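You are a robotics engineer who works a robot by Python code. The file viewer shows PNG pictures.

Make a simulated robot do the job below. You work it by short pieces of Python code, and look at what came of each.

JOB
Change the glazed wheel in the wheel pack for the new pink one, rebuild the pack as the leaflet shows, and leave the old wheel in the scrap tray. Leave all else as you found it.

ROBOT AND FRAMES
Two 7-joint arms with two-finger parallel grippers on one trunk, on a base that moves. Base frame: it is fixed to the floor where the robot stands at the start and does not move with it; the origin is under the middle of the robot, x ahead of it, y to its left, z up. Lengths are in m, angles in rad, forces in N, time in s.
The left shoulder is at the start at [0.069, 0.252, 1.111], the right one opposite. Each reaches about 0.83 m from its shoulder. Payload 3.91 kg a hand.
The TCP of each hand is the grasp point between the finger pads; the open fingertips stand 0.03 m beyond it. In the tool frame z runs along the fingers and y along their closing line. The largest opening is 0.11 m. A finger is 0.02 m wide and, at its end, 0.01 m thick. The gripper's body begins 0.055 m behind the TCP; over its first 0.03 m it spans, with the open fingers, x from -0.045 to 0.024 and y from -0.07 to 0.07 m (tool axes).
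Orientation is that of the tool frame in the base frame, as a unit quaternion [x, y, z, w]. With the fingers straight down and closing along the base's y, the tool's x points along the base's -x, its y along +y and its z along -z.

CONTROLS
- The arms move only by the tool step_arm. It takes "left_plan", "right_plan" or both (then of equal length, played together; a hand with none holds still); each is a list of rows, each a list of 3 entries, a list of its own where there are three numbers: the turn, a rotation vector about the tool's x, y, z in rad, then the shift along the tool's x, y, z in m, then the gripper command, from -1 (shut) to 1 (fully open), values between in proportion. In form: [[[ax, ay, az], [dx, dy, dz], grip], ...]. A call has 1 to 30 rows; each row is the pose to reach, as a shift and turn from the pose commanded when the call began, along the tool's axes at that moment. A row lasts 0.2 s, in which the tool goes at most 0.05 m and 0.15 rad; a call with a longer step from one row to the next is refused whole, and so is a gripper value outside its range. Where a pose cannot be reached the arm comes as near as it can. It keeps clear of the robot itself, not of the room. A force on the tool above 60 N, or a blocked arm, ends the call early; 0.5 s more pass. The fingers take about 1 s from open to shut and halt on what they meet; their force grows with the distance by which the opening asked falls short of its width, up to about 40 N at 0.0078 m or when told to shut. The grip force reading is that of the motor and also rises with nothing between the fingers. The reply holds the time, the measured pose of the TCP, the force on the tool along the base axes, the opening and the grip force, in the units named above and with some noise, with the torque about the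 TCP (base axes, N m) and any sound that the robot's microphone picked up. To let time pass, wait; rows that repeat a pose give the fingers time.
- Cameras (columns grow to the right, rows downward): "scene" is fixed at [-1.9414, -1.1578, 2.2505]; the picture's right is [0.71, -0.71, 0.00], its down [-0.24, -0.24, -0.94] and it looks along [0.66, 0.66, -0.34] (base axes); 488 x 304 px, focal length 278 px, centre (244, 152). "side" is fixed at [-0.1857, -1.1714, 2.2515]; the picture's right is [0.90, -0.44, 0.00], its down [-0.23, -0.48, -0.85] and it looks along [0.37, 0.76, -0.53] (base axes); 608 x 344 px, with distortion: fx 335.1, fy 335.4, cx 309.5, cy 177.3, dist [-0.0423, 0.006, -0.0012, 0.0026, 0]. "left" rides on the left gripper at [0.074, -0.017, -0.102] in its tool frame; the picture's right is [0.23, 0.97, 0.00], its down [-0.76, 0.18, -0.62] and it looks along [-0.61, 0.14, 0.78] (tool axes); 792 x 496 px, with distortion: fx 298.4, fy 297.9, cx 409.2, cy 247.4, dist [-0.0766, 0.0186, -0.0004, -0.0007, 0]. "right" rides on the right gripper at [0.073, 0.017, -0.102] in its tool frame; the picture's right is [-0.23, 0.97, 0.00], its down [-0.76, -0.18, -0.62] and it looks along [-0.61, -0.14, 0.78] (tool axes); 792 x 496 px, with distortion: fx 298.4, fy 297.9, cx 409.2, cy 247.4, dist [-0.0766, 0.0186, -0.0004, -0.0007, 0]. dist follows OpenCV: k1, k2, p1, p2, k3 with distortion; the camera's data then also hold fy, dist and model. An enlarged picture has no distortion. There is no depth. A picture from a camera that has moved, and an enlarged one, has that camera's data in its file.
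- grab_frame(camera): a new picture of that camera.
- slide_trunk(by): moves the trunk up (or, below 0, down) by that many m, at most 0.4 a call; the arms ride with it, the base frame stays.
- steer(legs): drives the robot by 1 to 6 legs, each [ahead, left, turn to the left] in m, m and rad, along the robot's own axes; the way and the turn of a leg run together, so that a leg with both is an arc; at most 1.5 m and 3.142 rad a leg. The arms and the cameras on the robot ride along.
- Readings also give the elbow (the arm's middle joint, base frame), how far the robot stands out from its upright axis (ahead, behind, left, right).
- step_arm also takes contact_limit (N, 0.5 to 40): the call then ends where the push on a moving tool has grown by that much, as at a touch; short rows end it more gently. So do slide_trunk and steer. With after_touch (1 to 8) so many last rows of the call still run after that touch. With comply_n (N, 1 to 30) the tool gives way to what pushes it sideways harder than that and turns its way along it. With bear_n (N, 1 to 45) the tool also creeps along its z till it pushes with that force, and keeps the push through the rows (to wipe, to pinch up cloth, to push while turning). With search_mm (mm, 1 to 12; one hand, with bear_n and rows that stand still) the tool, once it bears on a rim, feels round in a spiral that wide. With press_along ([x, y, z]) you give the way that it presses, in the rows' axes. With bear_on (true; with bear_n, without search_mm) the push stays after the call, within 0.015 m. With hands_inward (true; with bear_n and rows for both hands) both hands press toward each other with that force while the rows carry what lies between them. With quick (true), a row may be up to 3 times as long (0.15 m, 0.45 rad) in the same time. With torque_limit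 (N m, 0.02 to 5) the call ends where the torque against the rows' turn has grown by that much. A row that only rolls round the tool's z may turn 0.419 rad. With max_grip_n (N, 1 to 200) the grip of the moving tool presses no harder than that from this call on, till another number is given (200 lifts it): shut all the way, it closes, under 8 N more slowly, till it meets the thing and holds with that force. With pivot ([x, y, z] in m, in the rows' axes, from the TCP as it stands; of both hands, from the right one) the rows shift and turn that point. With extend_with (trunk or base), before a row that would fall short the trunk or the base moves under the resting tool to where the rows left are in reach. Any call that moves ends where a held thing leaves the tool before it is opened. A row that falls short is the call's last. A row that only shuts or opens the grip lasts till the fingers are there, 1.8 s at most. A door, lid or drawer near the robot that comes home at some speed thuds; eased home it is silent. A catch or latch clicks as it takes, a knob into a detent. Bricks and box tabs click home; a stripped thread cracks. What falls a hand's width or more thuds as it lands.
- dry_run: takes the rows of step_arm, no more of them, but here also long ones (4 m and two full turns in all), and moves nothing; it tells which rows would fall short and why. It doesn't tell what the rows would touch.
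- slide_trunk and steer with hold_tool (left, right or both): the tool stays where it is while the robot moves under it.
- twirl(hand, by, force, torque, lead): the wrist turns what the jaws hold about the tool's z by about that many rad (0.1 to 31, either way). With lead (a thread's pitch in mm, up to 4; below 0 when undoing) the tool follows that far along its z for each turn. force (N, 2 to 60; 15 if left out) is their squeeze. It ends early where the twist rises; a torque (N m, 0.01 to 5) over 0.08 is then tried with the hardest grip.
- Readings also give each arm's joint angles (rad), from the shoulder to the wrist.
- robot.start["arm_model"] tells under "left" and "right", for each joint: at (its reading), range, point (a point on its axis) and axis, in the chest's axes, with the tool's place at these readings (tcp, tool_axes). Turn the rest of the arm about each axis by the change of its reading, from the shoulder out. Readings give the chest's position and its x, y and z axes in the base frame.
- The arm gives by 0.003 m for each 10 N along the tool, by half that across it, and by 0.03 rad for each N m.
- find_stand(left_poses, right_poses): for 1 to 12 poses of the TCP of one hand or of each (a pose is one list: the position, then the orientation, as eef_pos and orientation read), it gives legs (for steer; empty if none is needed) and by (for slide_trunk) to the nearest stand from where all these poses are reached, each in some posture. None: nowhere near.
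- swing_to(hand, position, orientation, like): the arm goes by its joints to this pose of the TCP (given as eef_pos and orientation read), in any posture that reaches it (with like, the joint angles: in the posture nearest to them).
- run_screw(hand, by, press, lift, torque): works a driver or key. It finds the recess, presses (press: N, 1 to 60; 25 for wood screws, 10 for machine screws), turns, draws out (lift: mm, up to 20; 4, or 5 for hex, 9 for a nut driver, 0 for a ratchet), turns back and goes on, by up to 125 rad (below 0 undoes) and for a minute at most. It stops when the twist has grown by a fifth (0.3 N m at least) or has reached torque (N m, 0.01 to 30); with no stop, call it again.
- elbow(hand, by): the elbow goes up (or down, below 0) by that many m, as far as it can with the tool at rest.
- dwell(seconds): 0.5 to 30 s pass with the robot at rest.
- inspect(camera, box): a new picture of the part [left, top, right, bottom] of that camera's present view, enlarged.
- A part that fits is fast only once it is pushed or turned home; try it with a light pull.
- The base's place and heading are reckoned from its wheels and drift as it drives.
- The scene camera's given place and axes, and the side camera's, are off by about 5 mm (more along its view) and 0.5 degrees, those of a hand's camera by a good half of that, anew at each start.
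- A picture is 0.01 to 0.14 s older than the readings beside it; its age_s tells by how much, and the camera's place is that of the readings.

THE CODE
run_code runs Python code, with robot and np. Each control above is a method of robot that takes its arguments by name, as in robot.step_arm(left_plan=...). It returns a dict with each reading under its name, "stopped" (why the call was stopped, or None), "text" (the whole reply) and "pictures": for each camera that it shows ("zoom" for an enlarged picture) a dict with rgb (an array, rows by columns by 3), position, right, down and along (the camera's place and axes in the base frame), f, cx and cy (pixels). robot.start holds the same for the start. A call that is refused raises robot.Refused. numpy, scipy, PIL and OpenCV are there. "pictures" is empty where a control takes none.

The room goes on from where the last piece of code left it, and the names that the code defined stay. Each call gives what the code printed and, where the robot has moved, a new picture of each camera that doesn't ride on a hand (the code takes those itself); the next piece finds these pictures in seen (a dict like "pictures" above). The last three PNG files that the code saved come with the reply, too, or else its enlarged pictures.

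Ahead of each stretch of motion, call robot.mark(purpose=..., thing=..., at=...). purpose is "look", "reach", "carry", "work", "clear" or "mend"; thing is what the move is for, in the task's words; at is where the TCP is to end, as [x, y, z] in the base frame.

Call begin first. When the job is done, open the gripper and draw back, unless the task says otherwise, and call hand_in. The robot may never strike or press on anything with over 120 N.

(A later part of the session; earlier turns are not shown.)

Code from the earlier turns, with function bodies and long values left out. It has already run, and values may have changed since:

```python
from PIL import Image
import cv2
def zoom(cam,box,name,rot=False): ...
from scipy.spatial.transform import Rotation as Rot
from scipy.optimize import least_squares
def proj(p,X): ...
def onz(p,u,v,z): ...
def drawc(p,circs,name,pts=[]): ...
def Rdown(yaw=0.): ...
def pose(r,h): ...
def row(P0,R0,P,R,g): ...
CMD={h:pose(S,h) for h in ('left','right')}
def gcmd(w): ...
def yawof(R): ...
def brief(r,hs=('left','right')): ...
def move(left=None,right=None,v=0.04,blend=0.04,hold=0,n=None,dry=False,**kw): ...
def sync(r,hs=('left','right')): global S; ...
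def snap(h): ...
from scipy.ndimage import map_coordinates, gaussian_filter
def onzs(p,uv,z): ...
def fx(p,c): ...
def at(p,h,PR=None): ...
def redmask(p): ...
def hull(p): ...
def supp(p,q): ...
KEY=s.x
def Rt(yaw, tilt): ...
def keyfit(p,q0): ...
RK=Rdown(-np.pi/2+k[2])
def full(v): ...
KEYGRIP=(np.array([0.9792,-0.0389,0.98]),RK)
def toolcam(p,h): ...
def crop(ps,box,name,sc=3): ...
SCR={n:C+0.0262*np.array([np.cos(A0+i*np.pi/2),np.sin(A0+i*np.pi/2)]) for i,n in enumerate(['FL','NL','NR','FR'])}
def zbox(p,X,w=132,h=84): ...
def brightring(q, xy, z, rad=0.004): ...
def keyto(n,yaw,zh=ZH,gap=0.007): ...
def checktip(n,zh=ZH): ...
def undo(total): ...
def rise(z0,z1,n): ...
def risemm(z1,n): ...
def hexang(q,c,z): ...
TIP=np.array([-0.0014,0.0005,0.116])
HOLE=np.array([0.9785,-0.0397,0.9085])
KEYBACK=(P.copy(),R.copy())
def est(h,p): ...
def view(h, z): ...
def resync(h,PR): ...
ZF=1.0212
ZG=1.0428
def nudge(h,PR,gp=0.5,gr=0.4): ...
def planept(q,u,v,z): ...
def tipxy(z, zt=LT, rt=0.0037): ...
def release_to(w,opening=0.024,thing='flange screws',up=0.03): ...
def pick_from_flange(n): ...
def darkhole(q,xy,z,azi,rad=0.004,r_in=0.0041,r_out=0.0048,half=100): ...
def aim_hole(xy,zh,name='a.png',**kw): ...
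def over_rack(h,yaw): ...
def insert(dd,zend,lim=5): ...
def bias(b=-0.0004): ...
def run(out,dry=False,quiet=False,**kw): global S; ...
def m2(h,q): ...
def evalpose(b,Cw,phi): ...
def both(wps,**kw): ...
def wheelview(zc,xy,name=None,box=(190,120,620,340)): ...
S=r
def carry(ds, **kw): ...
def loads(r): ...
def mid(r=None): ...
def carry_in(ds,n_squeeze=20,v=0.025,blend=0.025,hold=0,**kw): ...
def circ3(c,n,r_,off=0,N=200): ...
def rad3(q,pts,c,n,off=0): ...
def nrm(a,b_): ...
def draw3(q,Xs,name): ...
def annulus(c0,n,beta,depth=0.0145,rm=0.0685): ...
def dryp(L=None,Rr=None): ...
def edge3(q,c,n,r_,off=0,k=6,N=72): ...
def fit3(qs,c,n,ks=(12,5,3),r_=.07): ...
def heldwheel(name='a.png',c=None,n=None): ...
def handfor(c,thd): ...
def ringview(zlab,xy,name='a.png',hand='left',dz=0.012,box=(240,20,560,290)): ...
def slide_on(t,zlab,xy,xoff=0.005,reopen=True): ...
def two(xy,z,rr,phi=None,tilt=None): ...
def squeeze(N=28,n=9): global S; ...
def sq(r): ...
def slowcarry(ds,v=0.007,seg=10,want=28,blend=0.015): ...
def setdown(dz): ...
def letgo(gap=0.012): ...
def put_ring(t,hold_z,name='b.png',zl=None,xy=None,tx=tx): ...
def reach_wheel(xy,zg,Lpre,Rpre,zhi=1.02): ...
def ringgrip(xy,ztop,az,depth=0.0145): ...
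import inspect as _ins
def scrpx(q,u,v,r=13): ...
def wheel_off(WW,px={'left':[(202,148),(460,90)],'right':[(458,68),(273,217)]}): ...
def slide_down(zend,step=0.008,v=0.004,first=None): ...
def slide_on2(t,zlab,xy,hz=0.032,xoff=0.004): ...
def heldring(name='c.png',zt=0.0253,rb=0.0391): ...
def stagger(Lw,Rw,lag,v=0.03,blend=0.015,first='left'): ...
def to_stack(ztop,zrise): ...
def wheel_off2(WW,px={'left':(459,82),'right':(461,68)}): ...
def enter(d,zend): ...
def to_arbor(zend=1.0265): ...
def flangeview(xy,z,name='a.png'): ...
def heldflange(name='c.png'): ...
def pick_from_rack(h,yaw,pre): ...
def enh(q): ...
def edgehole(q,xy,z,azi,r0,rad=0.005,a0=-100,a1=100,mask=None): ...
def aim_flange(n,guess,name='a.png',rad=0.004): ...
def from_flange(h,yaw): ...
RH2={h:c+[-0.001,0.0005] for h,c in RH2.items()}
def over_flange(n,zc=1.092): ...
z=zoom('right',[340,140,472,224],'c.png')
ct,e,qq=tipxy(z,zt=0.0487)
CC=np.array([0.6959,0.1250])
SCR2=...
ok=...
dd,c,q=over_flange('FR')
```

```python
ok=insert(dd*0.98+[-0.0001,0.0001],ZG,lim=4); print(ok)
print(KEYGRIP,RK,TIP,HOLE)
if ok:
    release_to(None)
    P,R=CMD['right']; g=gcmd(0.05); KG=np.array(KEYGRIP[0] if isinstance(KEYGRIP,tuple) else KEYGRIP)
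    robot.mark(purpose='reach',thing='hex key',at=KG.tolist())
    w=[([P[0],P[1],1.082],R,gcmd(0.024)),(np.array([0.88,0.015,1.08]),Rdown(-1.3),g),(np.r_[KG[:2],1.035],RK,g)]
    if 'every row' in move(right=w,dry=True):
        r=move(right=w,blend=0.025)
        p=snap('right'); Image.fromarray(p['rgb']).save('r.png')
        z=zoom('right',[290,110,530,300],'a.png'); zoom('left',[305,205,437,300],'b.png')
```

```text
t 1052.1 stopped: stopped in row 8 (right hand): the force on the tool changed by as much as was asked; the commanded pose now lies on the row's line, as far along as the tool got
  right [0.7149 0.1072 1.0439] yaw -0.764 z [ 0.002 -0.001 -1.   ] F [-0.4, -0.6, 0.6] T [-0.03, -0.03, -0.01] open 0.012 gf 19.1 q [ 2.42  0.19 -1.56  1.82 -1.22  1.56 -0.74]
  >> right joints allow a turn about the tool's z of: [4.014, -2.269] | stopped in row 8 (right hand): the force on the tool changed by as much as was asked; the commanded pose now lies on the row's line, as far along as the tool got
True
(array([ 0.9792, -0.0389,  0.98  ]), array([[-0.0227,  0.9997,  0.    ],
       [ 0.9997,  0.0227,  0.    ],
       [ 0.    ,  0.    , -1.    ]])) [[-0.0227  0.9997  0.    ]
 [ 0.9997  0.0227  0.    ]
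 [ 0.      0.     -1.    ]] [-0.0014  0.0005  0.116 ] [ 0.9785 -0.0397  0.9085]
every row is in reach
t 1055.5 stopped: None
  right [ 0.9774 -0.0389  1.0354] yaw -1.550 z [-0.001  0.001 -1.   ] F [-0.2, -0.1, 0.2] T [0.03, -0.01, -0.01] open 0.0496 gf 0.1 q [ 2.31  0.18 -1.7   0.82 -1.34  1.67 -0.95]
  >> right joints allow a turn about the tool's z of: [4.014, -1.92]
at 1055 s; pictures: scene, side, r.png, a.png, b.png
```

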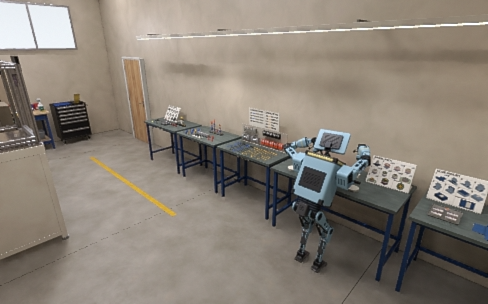

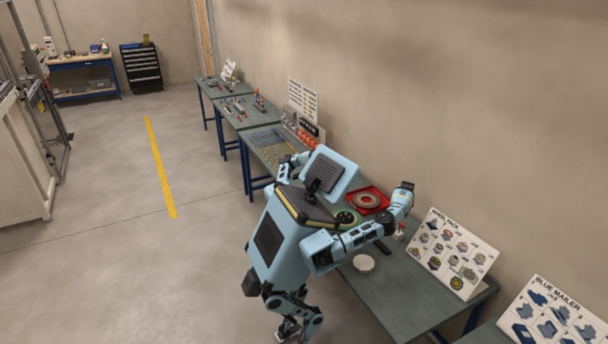

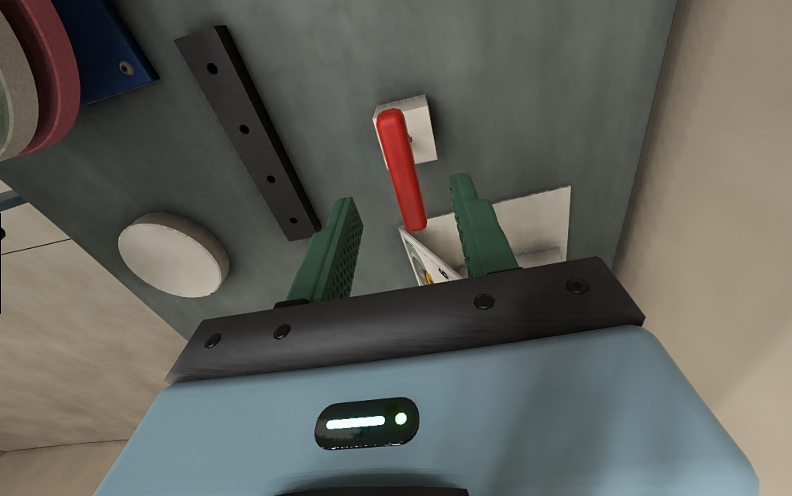

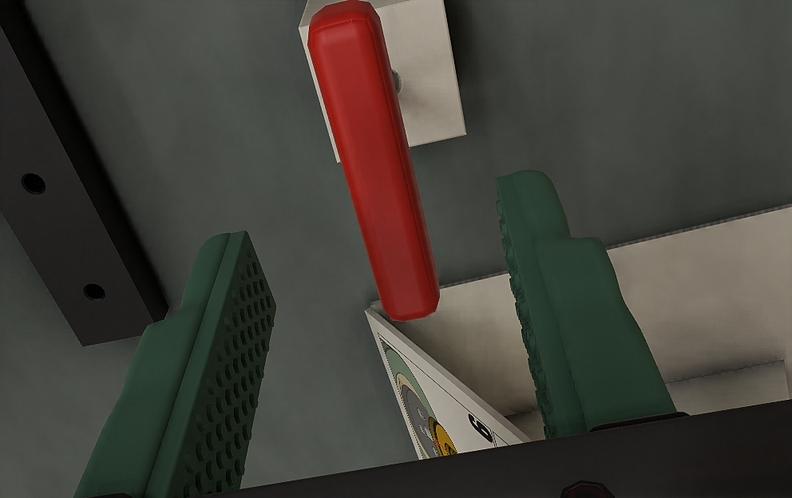

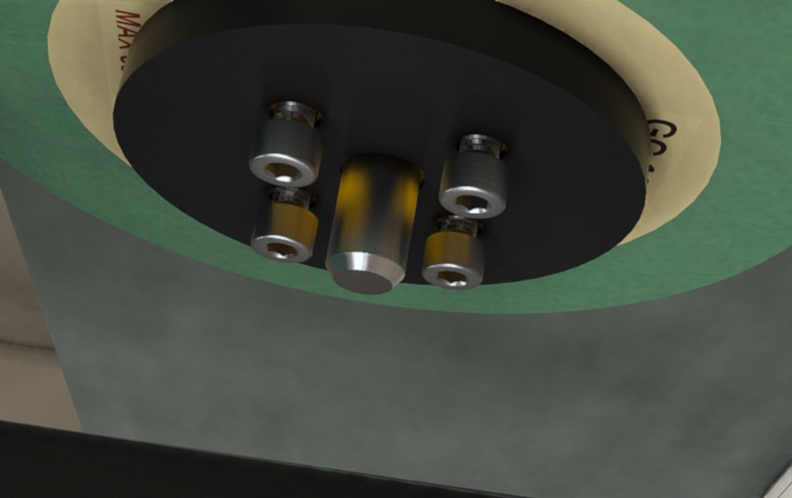

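```python
zoom('side',[405,200,505,305],'c.png')
snap('right'); z=zoom('right',[340,85,480,240],'a.png'); q,PR=view('right',z)
im=q['rgb'].astype(float); m=((im[...,0]>1.8*im[...,1])&(im[...,0]>50)).astype(np.uint8)
n,lab,st,ce=cv2.connectedComponentsWithStats(m); i=1+np.argmax(st[1:,4]); cnt=max(cv2.findContours((lab==i).astype(np.uint8),cv2.RETR_EXTERNAL,cv2.CHAIN_APPROX_NONE)[0],key=len)[:,0,:].astype(float)
X=onzs(q,cnt,0.975)[:,:2]; rect=cv2.minAreaRect((X*1000).astype(np.float32)); print(rect)
drawc(q,[],'a.png',[np.array([rect[0][0]/1000,rect[0][1]/1000,0.975])]); print(PR[0])
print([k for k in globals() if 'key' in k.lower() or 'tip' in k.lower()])
```

```text
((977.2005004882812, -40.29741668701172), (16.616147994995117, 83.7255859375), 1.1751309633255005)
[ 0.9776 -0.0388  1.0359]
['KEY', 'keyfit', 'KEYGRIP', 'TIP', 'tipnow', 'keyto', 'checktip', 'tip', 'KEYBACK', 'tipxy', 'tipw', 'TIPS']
at 1055 s; pictures: c.png, a.png
```

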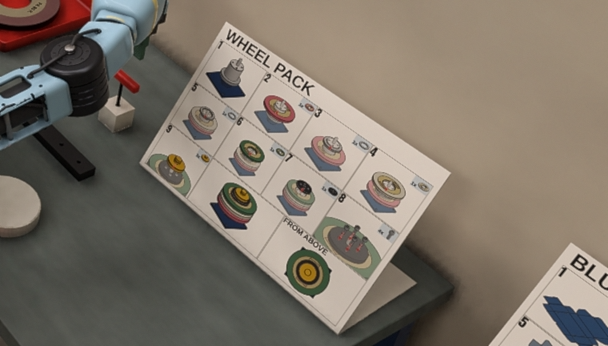

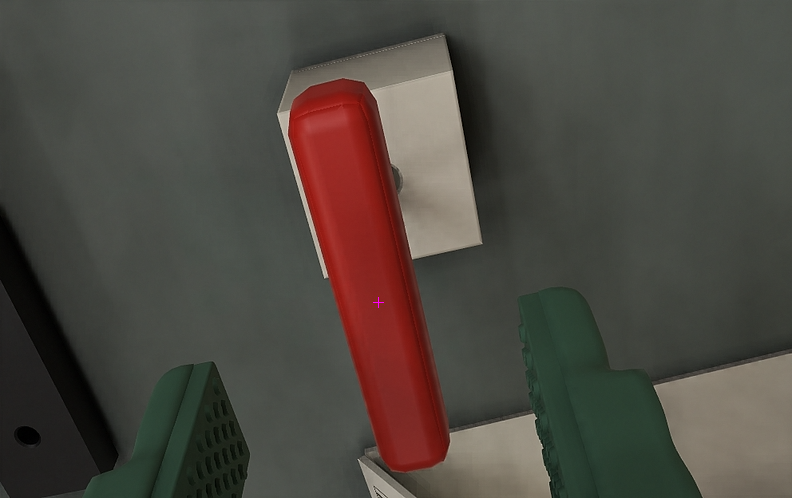

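```python
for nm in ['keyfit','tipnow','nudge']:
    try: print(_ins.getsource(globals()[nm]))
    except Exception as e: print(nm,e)
print(KEY, KEYBACK if not isinstance(KEYBACK,dict) else list(KEYBACK))
BC=np.array([onz(q,u,v,0.9085) for u,v in [(277,113),(453,70),(482,243),(324,277)]]); print(BC,BC.mean(0))
zoom('side',[462,255,490,285],'c.png');
```

```text
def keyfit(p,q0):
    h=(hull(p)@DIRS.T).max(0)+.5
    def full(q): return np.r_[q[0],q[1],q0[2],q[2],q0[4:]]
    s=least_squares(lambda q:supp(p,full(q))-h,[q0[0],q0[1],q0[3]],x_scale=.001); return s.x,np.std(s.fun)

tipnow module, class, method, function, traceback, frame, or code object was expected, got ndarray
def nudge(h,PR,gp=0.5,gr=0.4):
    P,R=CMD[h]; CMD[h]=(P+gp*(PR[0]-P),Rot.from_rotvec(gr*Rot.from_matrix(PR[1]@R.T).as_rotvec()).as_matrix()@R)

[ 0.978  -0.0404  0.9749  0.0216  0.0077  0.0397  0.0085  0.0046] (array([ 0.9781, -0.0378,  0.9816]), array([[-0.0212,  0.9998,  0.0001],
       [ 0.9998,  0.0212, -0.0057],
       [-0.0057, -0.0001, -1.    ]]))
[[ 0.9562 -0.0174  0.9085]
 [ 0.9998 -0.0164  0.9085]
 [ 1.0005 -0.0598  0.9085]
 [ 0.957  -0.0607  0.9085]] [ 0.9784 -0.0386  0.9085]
at 1055 s; pictures: c.png
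```

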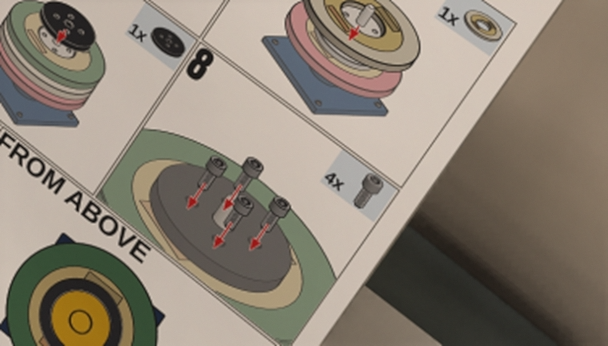

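```python
kx,e=keyfit(q,KEY); print(kx,e)
P,R=CMD['right']; RK2=Rdown(-np.pi/2+kx[2]); g=gcmd(0.04)
tgt=np.array([kx[0],kx[1]+0.0003,0.980]); P1=P+(tgt-PR[0]); print(P1)
if e<2 and np.linalg.norm(tgt[:2]-[0.978,-0.039])<0.004:
    r=move(right=[(P1+[0,0,0.025],RK2,g),(P1,RK2,gcmd(0.034))],v=0.015,blend=0.005,hold=1)
    snap('right'); z=zoom('right',[300,90,520,320],'a.png'); q,PR=view('right',z); print(PR[0])
    try:
        kx2,e=keyfit(q,KEY); print(kx2,e,PR[1].T@(np.r_[kx2[:2],0.975]-PR[0]))
    except Exception as ex: print(ex)
```

```text
[ 0.9774 -0.0388  0.0218] 0.6219351812693056
[ 0.979  -0.0386  0.9791]
t 1057.0 stopped: None
  right [ 0.9782 -0.0369  0.9798] yaw -1.550 z [ 0.001 -0.001 -1.   ] F [-0.3, -0.5, -0.8] T [-0.02, 0.01, -0.02] open 0.0337 gf 0.1 q [ 2.23  0.2  -1.72  0.88 -1.38  1.58 -0.92]
  >> right joints allow a turn about the tool's z of: [4.014, -2.094]
[ 0.9789 -0.0368  0.9795]
[ 0.9772 -0.0366  0.0206] 2.712192328694034 [ 0.0003 -0.0017  0.0045]
at 1057 s; pictures: scene, side, a.png
```

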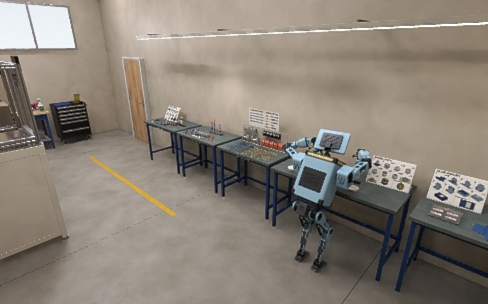

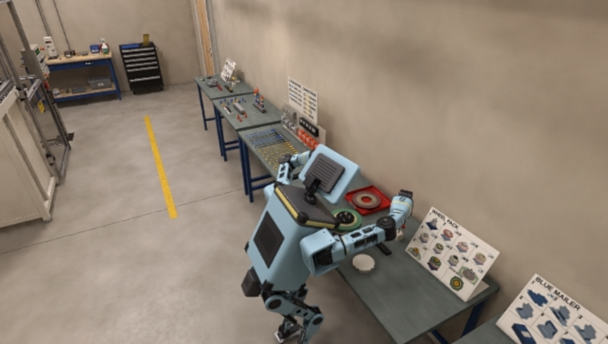

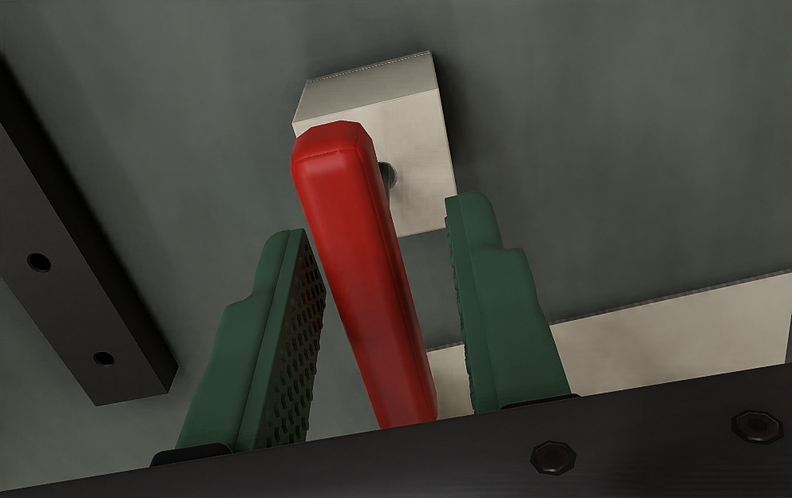

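```python
P,R=CMD['right']; P1=P+[-0.0007,-0.0016,0.0003]
r=move(right=[(P1,R,gcmd(0.03))],n=1,quiet=True)
r=move(right=[(P1,R,-1)],n=1,hold=3,max_grip_n=200)
KEYGRIP2=pose(r,'right'); KEYCMD=CMD['right']
robot.mark(purpose='carry',thing='hex key',at=[*SCR2['FR'],1.145])
r=move(right=[(P1+[0,0,0.05],R,-1)],v=0.008,contact_limit=8)
snap('right'); z=zoom('right',[335,95,467,179],'a.png'); qt=toolcam(z,'right'); drawc(qt,[],'a.png',[TIP]); q,PR=view('right',z); print(PR[0])
zoom('left',[470,230,560,320],'b.png');
```

```text
t 1059.0 stopped: None
  right [ 0.9788 -0.0392  0.9814] yaw -1.550 z [ 0.001 -0.001 -1.   ] F [-0.2, -0.2, -1.0] T [-0.01, 0.02, 0.04] open 0.015 gf 39.6 q [ 2.23  0.21 -1.72  0.89 -1.38  1.58 -0.92]
  >> right joints allow a turn about the tool's z of: [4.014, -2.094]
t 1061.5 stopped: None
  right [ 0.9788 -0.0393  1.0303] yaw -1.550 z [ 0.001 -0.001 -1.   ] F [-0.3, -0.3, -1.3] T [0.02, 0.0, 0.01] open 0.015 gf 40.3 q [ 2.3   0.18 -1.69  0.83 -1.36  1.66 -0.95]
  >> right joints allow a turn about the tool's z of: [4.014, -1.92]
[ 0.9788 -0.0394  1.0299]
at 1062 s; pictures: scene, side, a.png, b.png
```

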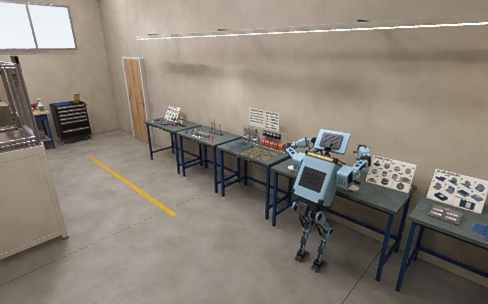

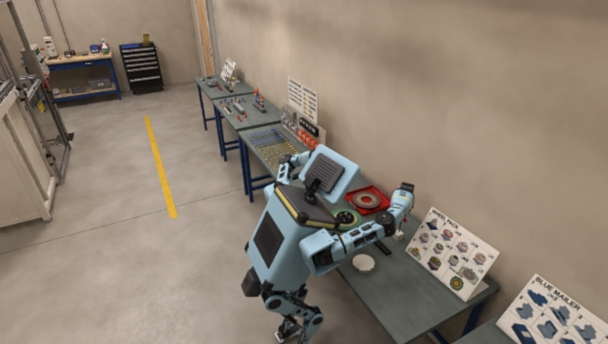

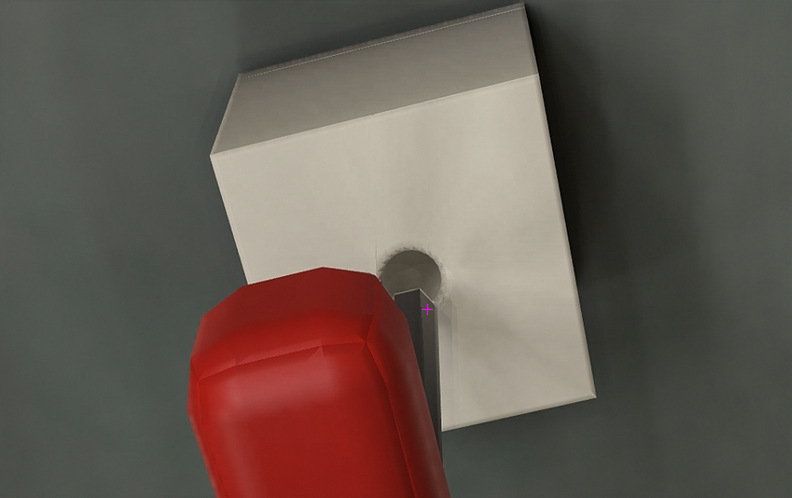

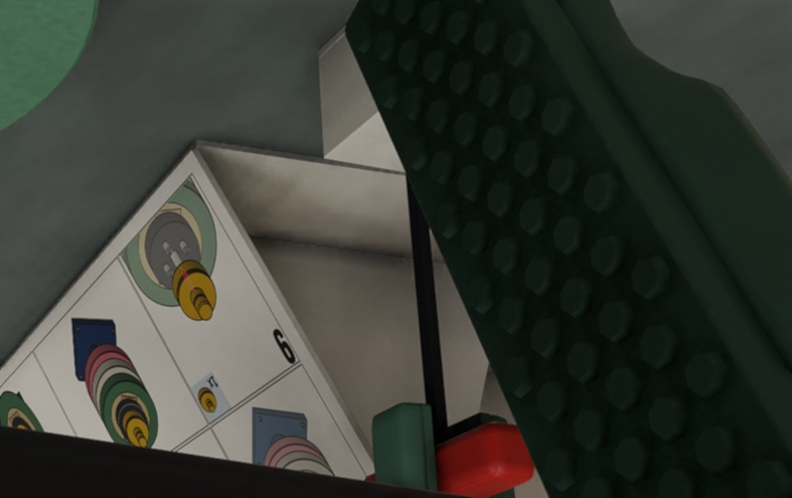

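```python
cs=np.array([onz(qt,u,v,0.116) for u,v in [(395,294),(420,289),(436,304)]]); print(cs,np.linalg.norm(np.diff(cs,axis=0),axis=1))
TIP0=TIP.copy(); TIP=cs[0]+cs[2]-cs[1]; print('TIP',TIP,'old',TIP0)
HOLE2=onz(q,412,277,0.9085); print(HOLE2,HOLE, PR[0]+PR[1]@TIP)
SCR0=dict(SCR); CC=np.array([0.6959,0.1248])
SCR={n:CC+0.0262*np.array([np.cos(np.radians(a)),np.sin(np.radians(a))]) for n,a in (('FL',46.5),('NL',136.5),('NR',226.5),('FR',316.5))}
P,R=CMD['right']; R1=Rdown(-1.55)
w=[(P+[-0.01,0.005,0.07],R,-1),(np.array([0.83,0.05,1.16]),R1,-1),(np.r_[SCR['FR'],1.046]-R1@TIP,R1,-1),(np.r_[SCR['FR'],ZF+0.007]-R1@TIP,R1,-1)]
if 'every row' in move(right=w,dry=True):
    r=move(right=w,v=0.035,blend=0.015,hold=1); d=checktip('FR',ZF)
```

```text
[[ 0.0015 -0.0033  0.116 ]
 [ 0.0014  0.0002  0.116 ]
 [-0.001   0.0018  0.116 ]] [0.0034 0.0029]
TIP [-0.0009 -0.0016  0.116 ] old [-0.0014  0.0005  0.116 ]
[ 0.9781 -0.038   0.9085] [ 0.9785 -0.0397  0.9085] [ 0.9775 -0.0404  0.9139]
every row is in reach
t 1064.7 stopped: None
  right [0.7157 0.1092 1.1443] yaw -1.550 z [ 0.001 -0.001 -1.   ] F [0.1, -0.5, 0.4] T [-0.02, -0.02, -0.04] open 0.015 gf 39.5 q [ 2.63  0.16 -1.53  1.64 -1.01  1.66 -0.08]
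  >> right joints allow a turn about the tool's z of: [3.316, -2.967]
screw - tip [-0.0002 -0.0018]
at 1065 s; pictures: scene, side, a.png, b.png
```

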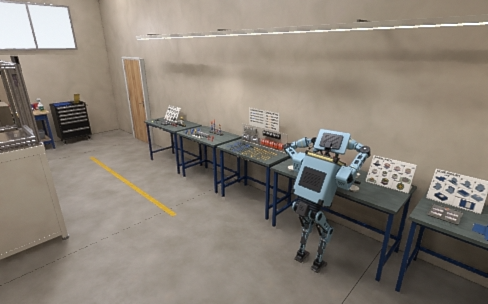

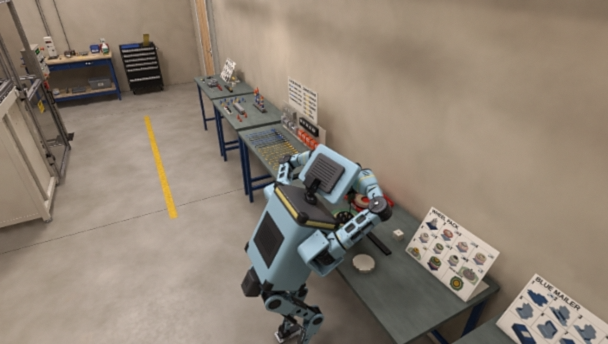

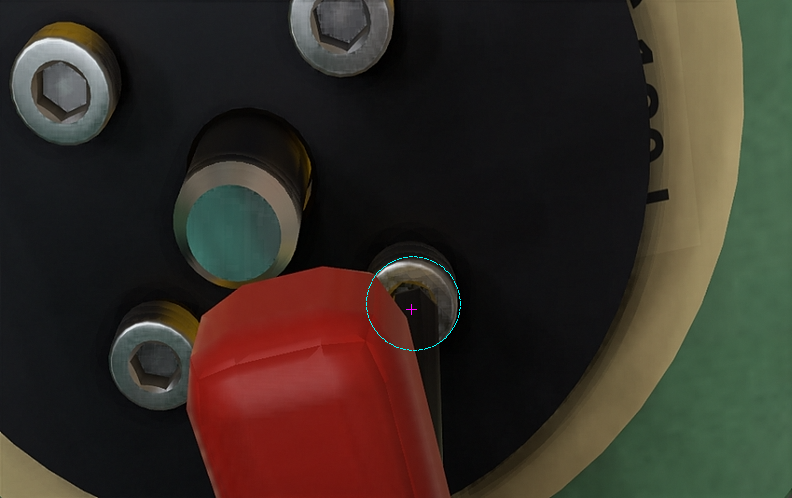

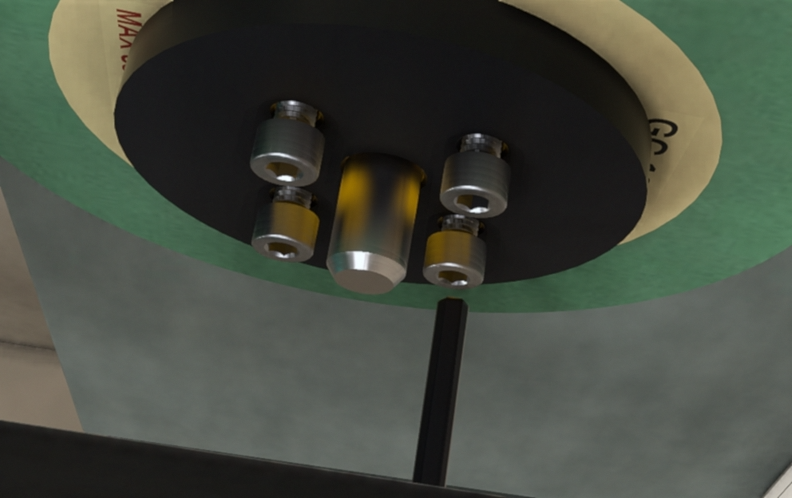

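```python
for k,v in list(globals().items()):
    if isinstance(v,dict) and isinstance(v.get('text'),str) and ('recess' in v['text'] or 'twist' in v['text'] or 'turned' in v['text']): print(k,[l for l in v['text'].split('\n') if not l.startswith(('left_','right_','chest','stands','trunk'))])
P,R=CMD['right']
robot.mark(purpose='work',thing='flange screws',at=(P+[d[0],d[1],-0.015]).tolist())
r=move(right=[(P+[d[0]-0.0001,d[1]*0.9,-0.002],R,-1)],v=0.003,quiet=True)
r=robot.run_screw(hand='right',by=40,press=10,lift=5); sync(r,('right',)); brief(r,('right',))
snap('right'); zoom('right',[335,95,467,179],'a.png'); zoom('left',[305,205,437,300],'b.png');
```

```text
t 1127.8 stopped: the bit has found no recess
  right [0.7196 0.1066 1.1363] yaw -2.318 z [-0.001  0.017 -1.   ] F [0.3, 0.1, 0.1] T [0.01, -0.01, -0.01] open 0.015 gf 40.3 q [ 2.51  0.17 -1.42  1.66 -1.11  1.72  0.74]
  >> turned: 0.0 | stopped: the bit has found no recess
at 1128 s; pictures: scene, side, a.png, b.png
```

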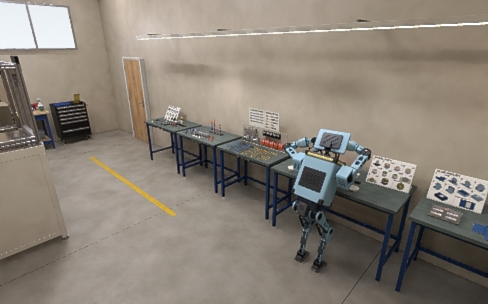

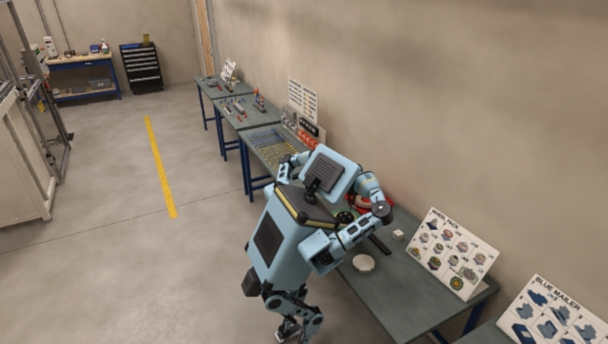

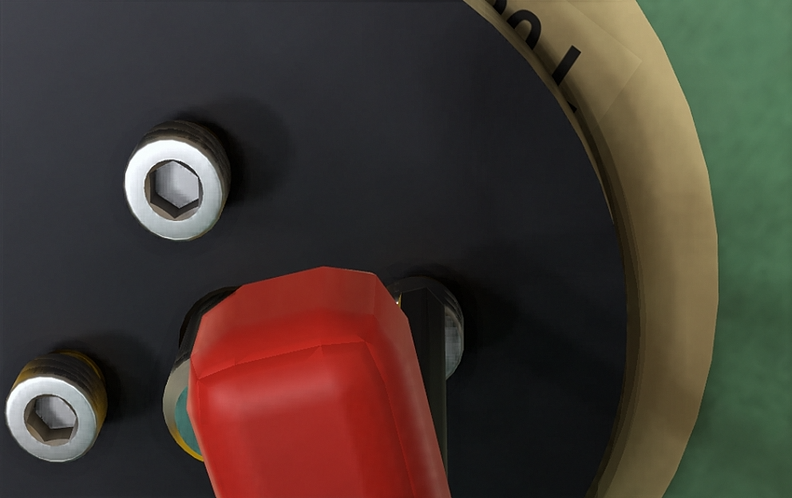

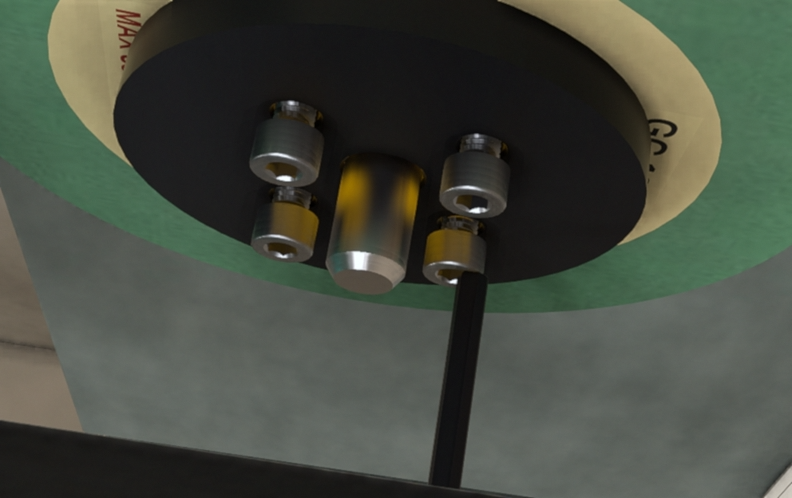

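```python
P,R=pose(S,'right'); tipw=P+R@TIP; print('tip now',tipw)
R1=Rdown(0.95); robot.mark(purpose='mend',thing='flange screws',at=(np.r_[SCR['FR'],ZF+0.012]-R1@TIP).tolist())
def tip_path(tips,yaws):
    return [(np.array(t)-Rdown(y)@TIP,Rdown(y),-1) for t,y in zip(tips,yaws)]
c=SCR['FR']; y0=yawof(R)
w=[(P+[0,0,0.008],R,-1)]+tip_path([np.r_[c,ZF+0.013]]*4,np.linspace(y0,0.95,5)[1:])
if 'every row' in move(right=w,dry=True):
    r=move(right=w,v=0.045,blend=0.003,hold=1)
    snap('right'); z=zoom('right',[360,105,450,162],'a.png'); q,PR=view('right',z); zoom('left',[345,225,415,275],'b.png'); print(PR[0]+PR[1]@TIP)
```

```text
tip now [0.7177 0.109  1.0203]
right hand would fall short: row 29, 30 (row 29: the arm would meet the robot's body; short by 0.0 m and 0.541 rad; another posture of the arm reaches the last pose; with extend_with the robot looks for a place from which the rows are in reach)
at 1128 s; pictures: scene, side
```

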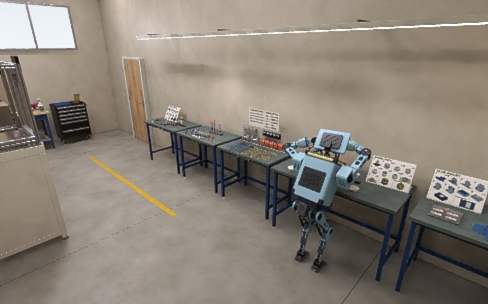

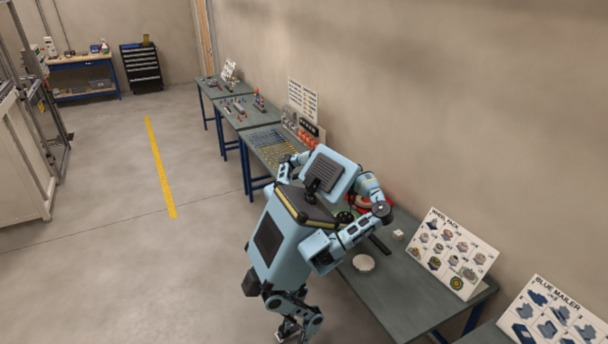

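```python
def dry_yaws(n,ys,zt):
    rows=[row(*CMD['right'],np.r_[SCR[n],zt]-Rdown(y)@TIP,Rdown(y),-1) for y in ys]
    return robot.dry_run(right_plan=rows)['text']
for n in ('FR','NL','FL','NR'):
    for zt in (1.012,1.028):
        ys=np.arange(-2.3,1.21,0.125); t_=dry_yaws(n,ys,zt); import re
        m=re.search(r'row (\d+)',t_); a=ys[int(m.group(1))-2] if 'short' in t_ else ys[-1]; why=t_[t_.find('('):][:60]
        ys=np.arange(-2.3,-5.3,-0.125); t2=dry_yaws(n,ys,zt); m=re.search(r'row (\d+)',t2); b=ys[int(m.group(1))-2] if 'short' in t2 else ys[-1]
        print(n,zt,'max %.2f'%a,why,'| min %.2f'%b,t2[t2.find('('):][:60])
print(S['right_elbow'] if 'right_elbow' in S else [k for k in S])
```

```text
FR 1.012 max 0.70 (row 26: joint 1, 7 at its end (1 is at the shoulder); short | min -4.80 (row 22: joint 1, 7 at its end (1 is at the shoulder); short
FR 1.028 max 0.70 (row 26: joint 1, 7 at its end (1 is at the shoulder); short | min -4.80 (row 22: the arm would meet the robot's body; short by 0.0 m
NL 1.012 max 0.70 (row 26: the arm would meet the robot's body; short by 0.0 m | min -4.67 (row 21: the arm would meet the robot's body; short by 0.0 m
NL 1.028 max 0.70 (row 26: the arm would meet the robot's body; short by 0.0 m | min -4.67 (row 21: the arm would meet the robot's body; short by 0.001
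FL 1.012 max 0.70 (row 26: joint 1, 7 at its end (1 is at the shoulder); short | min -4.80 (row 22: the arm would meet the robot's body; short by 0.001
FL 1.028 max 0.70 (row 26: the arm would meet the robot's body; short by 0.0 m | min -4.80 (row 22: the arm would meet the robot's body; short by 0.0 m
NR 1.012 max 0.70 (row 26: the arm would meet the robot's body; short by 0.0 m | min -4.67 (row 21: the arm would meet the robot's body; short by 0.0 m
NR 1.028 max 0.70 (row 26: the arm would meet the robot's body; short by 0.0 m | min -4.67 (row 21: the arm would meet the robot's body; short by 0.0 m
[0.6928, -0.1968, 1.262]
at 1128 s; pictures: scene, side
```

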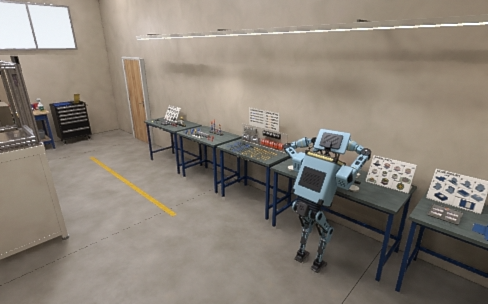

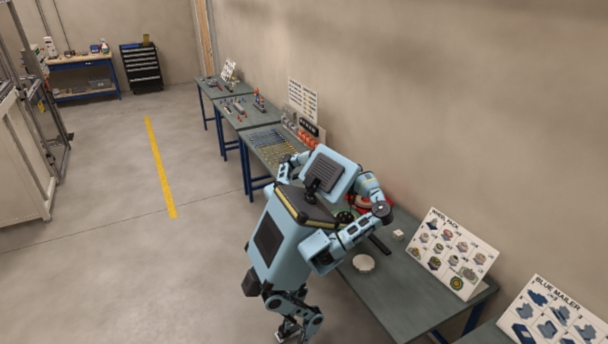

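```python
P,R=CMD['right']; c=SCR['FR']
w=[(P+[0,0,0.005],R,-1)]+tip_path([np.r_[c,ZF+0.013]]*2,[-1.6,-0.9])
if 'every row' in move(right=w,dry=True):
    r=move(right=w,v=0.045,blend=0.003,hold=1)
    snap('right'); z=zoom('right',[340,95,472,178],'a.png'); q,PR=view('right',z); zoom('left',[330,215,425,280],'b.png'); print(PR[0]+PR[1]@TIP)
    drawc(enh(q),[],'a.png',[PR[0]+PR[1]@TIP])
```

```text
every row is in reach
t 1130.9 stopped: None
  right [0.7142 0.1081 1.1513] yaw -0.898 z [-0.001  0.003 -1.   ] F [-0.5, 0.3, -1.0] T [0.0, 0.01, 0.0] open 0.015 gf 40.5 q [ 2.51  0.15 -1.39  1.64 -1.1   1.77 -0.67]
  >> right joints allow a turn about the tool's z of: [2.793, -2.443]
[0.7146 0.1071 1.0352]
at 1131 s; pictures: scene, side, b.png, a.png
```

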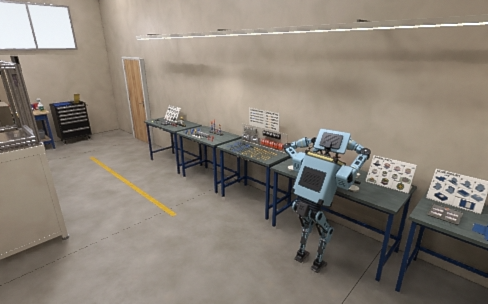

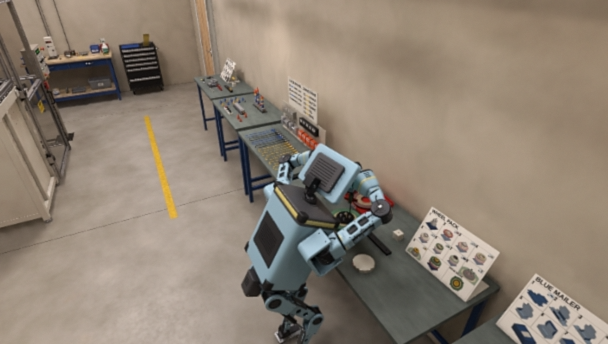

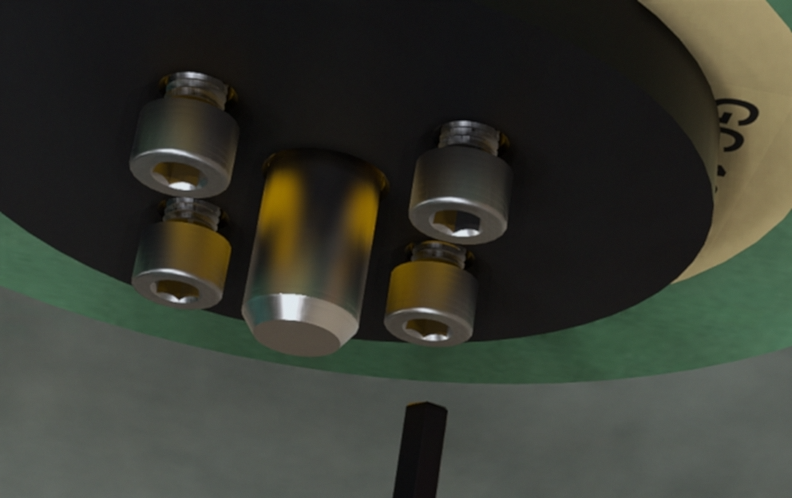

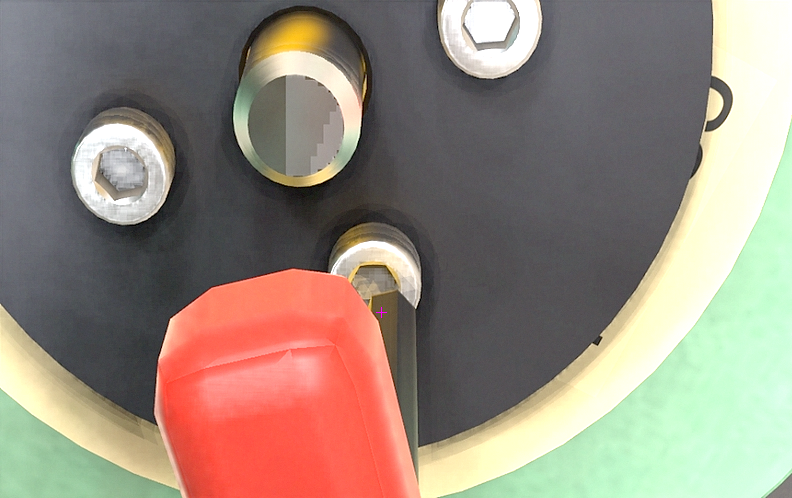

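```python
BX=[382,121,426,165]
def keypic(name='a.png',box=[340,95,472,178]):
    snap('right'); z=zoom('right',box,'x.png'); q,PR=view('right',z); qt=toolcam(z,'right'); return z,q,PR,qt
def crop(q,u0,v0,w,h,s,name,gain=110.,marks=[]):
    im=(255*np.clip(q['rgb'][v0:v0+h,u0:u0+w]/gain,0,1)**0.7).astype(np.uint8); im=cv2.resize(im,None,fx=s,fy=s,interpolation=cv2.INTER_CUBIC)
    for (u,v),col in marks: cv2.circle(im,(int(round((u-u0+0.5)*s)),int(round((v-v0+0.5)*s))),2,col,-1)
    Image.fromarray(im).save(name)
z,q,PR,qt=keypic(); crop(q,315,225,130,110,6,'a.png',gain=170.)
```

```text
at 1131 s; pictures: x.png, a.png
```

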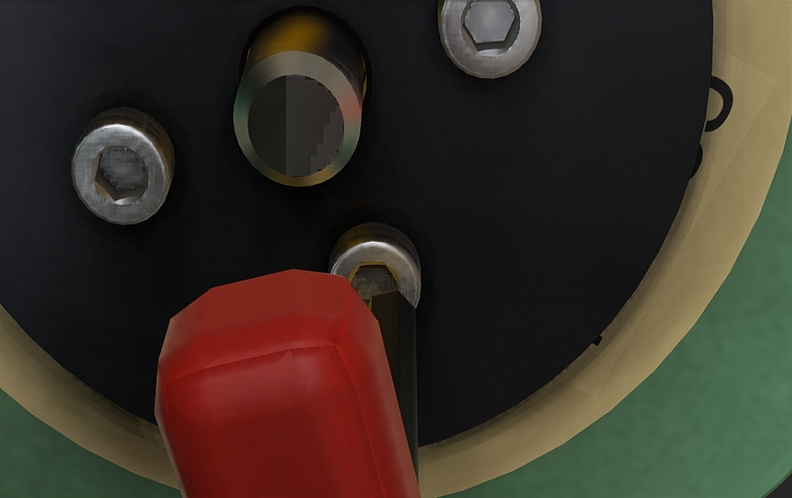

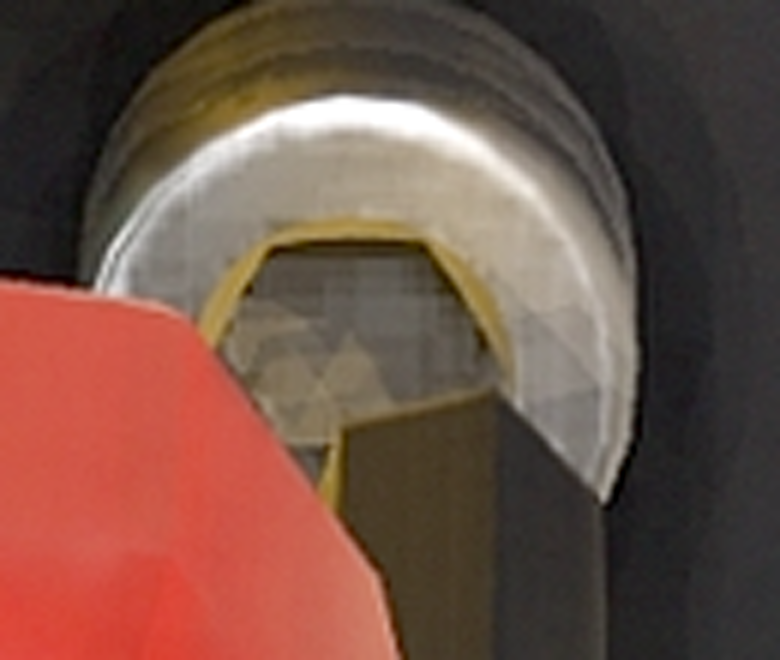

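```python
def cpx(x,y,u0=315,v0=225,s=6): return (u0+x/s-0.5,v0+y/s-0.5)
def hexfit(X,rad=None):
    # consecutive corners -> centre, radius, angle of the corners (mod 60 deg)
    Z=X[:,0]+1j*X[:,1]; best=None
    for sg in (1,-1):
        E=np.exp(1j*sg*np.arange(len(Z))*np.pi/3); A=np.c_[np.ones(len(Z)),E]; sol,*_=np.linalg.lstsq(A,Z,rcond=None)
        if rad: sol[1]*=rad/abs(sol[1]); sol[0]=np.mean(Z-sol[1]*E)
        e=np.abs(A@sol-Z).max()
        if best is None or e<best[0]: best=(e,sol)
    e,sol=best; return np.array([sol[0].real,sol[0].imag]),abs(sol[1]),np.degrees(np.angle(sol[1]))%60,e
K=np.array([onz(qt,*cpx(x,y),0.116) for x,y in [(343,428),(495,392),(603,500)]]); print('key',hexfit(K),hexfit(K,0.00335))
zs=(PR[1].T@(np.r_[SCR['FR'],ZF]-PR[0]))[2]
Sx=np.array([onz(qt,*cpx(x,y),zs+0.0003) for x,y in [(268,243),(428,238)]]); print('socket edge',Sx,np.linalg.norm(Sx[1]-Sx[0]),np.degrees(np.arctan2(*(Sx[1]-Sx[0])[1::-1]))%60)
Hd=np.array([onz(qt,*cpx(x,y),zs) for x,y in [(95,290),(150,200),(250,120),(350,95),(470,122),(560,195),(622,310),(628,420),(606,495)]])
s=least_squares(lambda c:np.linalg.norm(Hd[:,:2]-c[:2],axis=1)-c[2],[0,0,.0065]); print('head',s.x,np.abs(s.fun).max())
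c=brightring(q,SCR['FR'],ZF); print('brightring',c,PR[1].T@(np.r_[c,ZF]-PR[0]))
for n in ('NR','FL'): print(n,brightring(q,SCR[n],ZF),SCR[n])
```

```text
key (array([-0.0015, -0.0006]), np.float64(0.003427662071080846), np.float64(28.45633164814478), np.float64(4.413127328603645e-05)) (array([-0.0014, -0.0005]), np.float64(0.00335), np.float64(28.45633164814478), np.float64(9.105266922331192e-05))
socket edge [[ 0.0013 -0.0045  0.1303]
 [ 0.0005 -0.0008  0.1303]] 0.0037133360136646057 41.009158300362785
head [-0.0021 -0.0031  0.0064] 0.00010220390253090194
brightring [0.7139 0.1059] [-0.0015 -0.003   0.13  ]
NR [0.6771 0.1044] [0.6779 0.1058]
FL [0.713  0.1423] [0.7139 0.1438]
at 1131 s; pictures: none, as the robot has not moved
```

```python
TIP=np.array([-0.0015,-0.0006,0.116]); KANG=29.0
def Rz(a): return Rot.from_rotvec([0,0,a]).as_matrix()
def headoff(zh,guess=None,name='a.png',show=True):
    z,q,PR,qt=keypic(); tipw=PR[0]+PR[1]@TIP
    g=gaussian_filter(q['rgb'].astype(float).mean(-1),0.8); zs=(PR[1].T@(np.r_[tipw[:2],zh]-PR[0]))[2]
    t=np.radians(np.linspace(-45,125,50)); cs=np.c_[np.cos(t),np.sin(t)]
    def val(c,r_):
        uv=proj(qt,np.c_[c+r_*cs,np.full(len(t),zs)]); return map_coordinates(g,[uv[:,1],uv[:,0]],order=1,mode='nearest')
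    def sc(c): return np.sum(np.sqrt(np.clip(val(c,.0060)-val(c,.0068),0,80)))
    best=TIP[:2].copy()
    for st,n_ in ((0.0004,9),(0.00007,6)): best=max([best+st*np.array([i,j]) for i in range(-n_,n_+1) for j in range(-n_,n_+1)],key=sc)
    if show:
        tt=np.linspace(0,2*np.pi,50); mk=[(tuple(p),(0,255,255)) for p in proj(qt,np.c_[best+.0064*np.c_[np.cos(tt),np.sin(tt)],np.full(50,zs)])]
        ta=np.radians(KANG+60*np.arange(6)); mk+=[(tuple(p),(255,0,255)) for p in proj(qt,np.c_[TIP[:2]+.00343*np.c_[np.cos(ta),np.sin(ta)],np.full(6,TIP[2])])]
        crop(q,325,240,130,120,5,name,gain=170.,marks=mk)
    print('head-tip in tool',best-TIP[:2],'gap %.4f'%(zs-TIP[2])); return best-TIP[:2],zs-TIP[2],qt
P,R=CMD['right']; dw=R@np.r_[np.array([-0.0019,-0.0031])-TIP[:2],0]; tipc=P+R@TIP+dw
YAW=-0.051; gap=zs-0.116
robot.mark(purpose='work',thing='flange screws',at=(tipc-Rdown(YAW)@TIP+[0,0,-0.018]).tolist())
w=tip_path([tipc+[0,0,-(gap-0.0045)]],[YAW])
r=move(right=w,v=0.04,hold=1)
d,gap,qt=headoff(ZF-0.0003); zoom('left',[330,215,425,280],'b.png');
```

```text
t 1133.0 stopped: None
  right [0.7123 0.1079 1.1416] yaw -0.052 z [-0.002  0.002 -1.   ] F [-0.8, -0.4, 0.0] T [0.02, -0.03, 0.0] open 0.015 gf 40.0 q [ 2.5   0.16 -1.4   1.67 -1.11  1.75 -1.5 ]
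  >> right joints allow a turn about the tool's z of: [4.712, -1.571]
head-tip in tool [-0.0002 -0.0002] gap 0.0040
at 1133 s; pictures: scene, side, x.png, a.png, b.png
```

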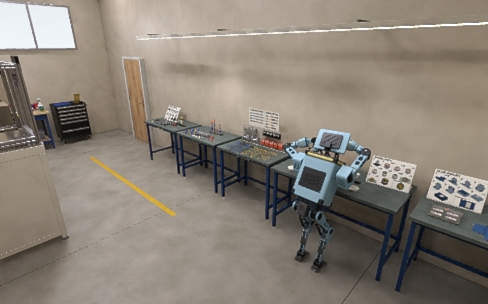

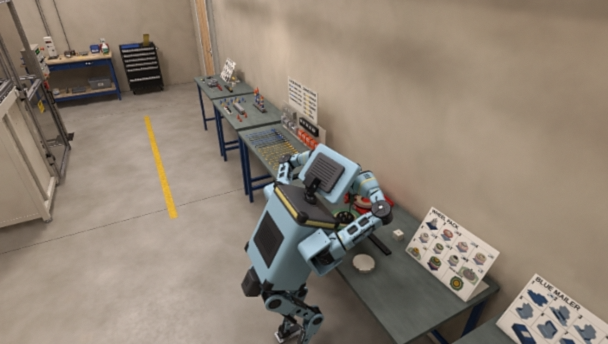

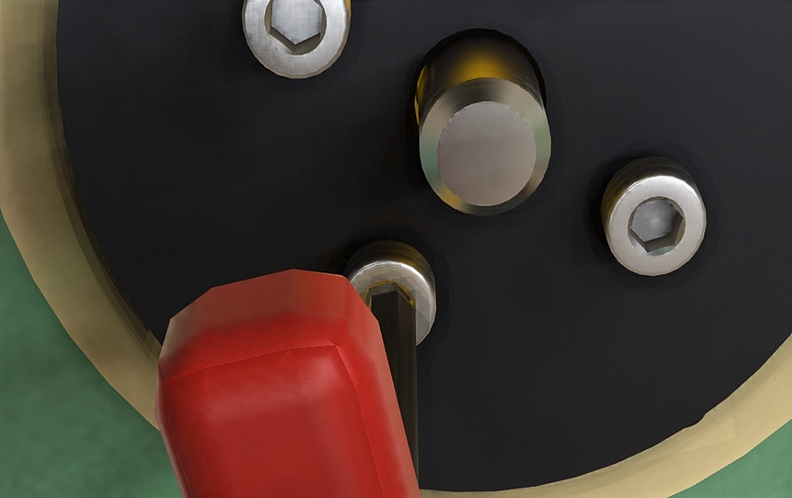

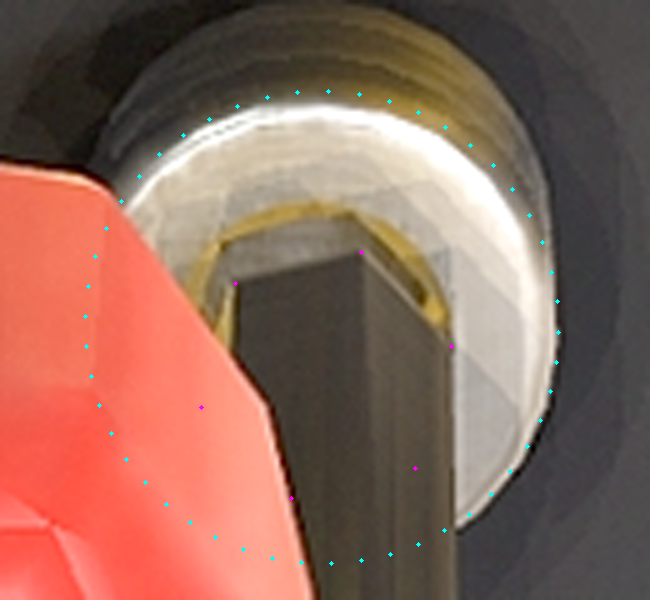

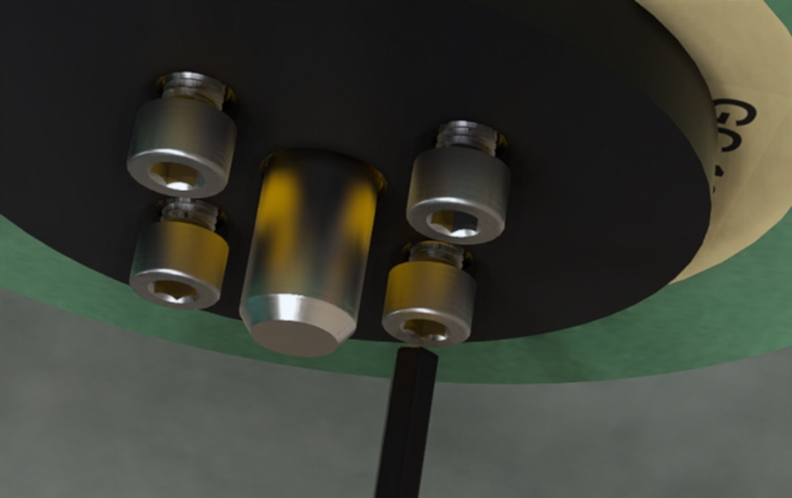

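```python
P,R=CMD['right']; P1=P+R@np.array([-0.0008,-0.0002,0])
r=move(right=[(P1+[0,0,-0.001],R,-1),(P1+[0,0,-0.011],R,-1)],v=0.002,blend=0.0005,contact_limit=5)
print('tip z',(pose(r,'right')[0]+R@TIP)[2])
z,q,PR,qt=keypic(); crop(q,325,240,130,120,5,'a.png',gain=170.); zoom('left',[330,215,425,280],'b.png');
```

```text
t 1135.4 stopped: stopped in row 8 (right hand): the force on the tool changed by as much as was asked; the commanded pose now lies on the row's line, as far along as the tool got
  right [0.7133 0.107  1.1321] yaw -0.056 z [ 0.     0.004 -1.   ] F [0.9, 0.0, 0.0] T [0.04, -0.04, 0.01] open 0.015 gf 40.1 q [ 2.49  0.17 -1.4   1.69 -1.13  1.74 -1.49]
  >> right joints allow a turn about the tool's z of: [4.712, -1.571] | stopped in row 8 (right hand): the force on the tool changed by as much as was asked; the commanded pose now lies on the row's line, as far along as the tool got
tip z 1.0161
at 1135 s; pictures: scene, side, x.png, a.png, b.png
```

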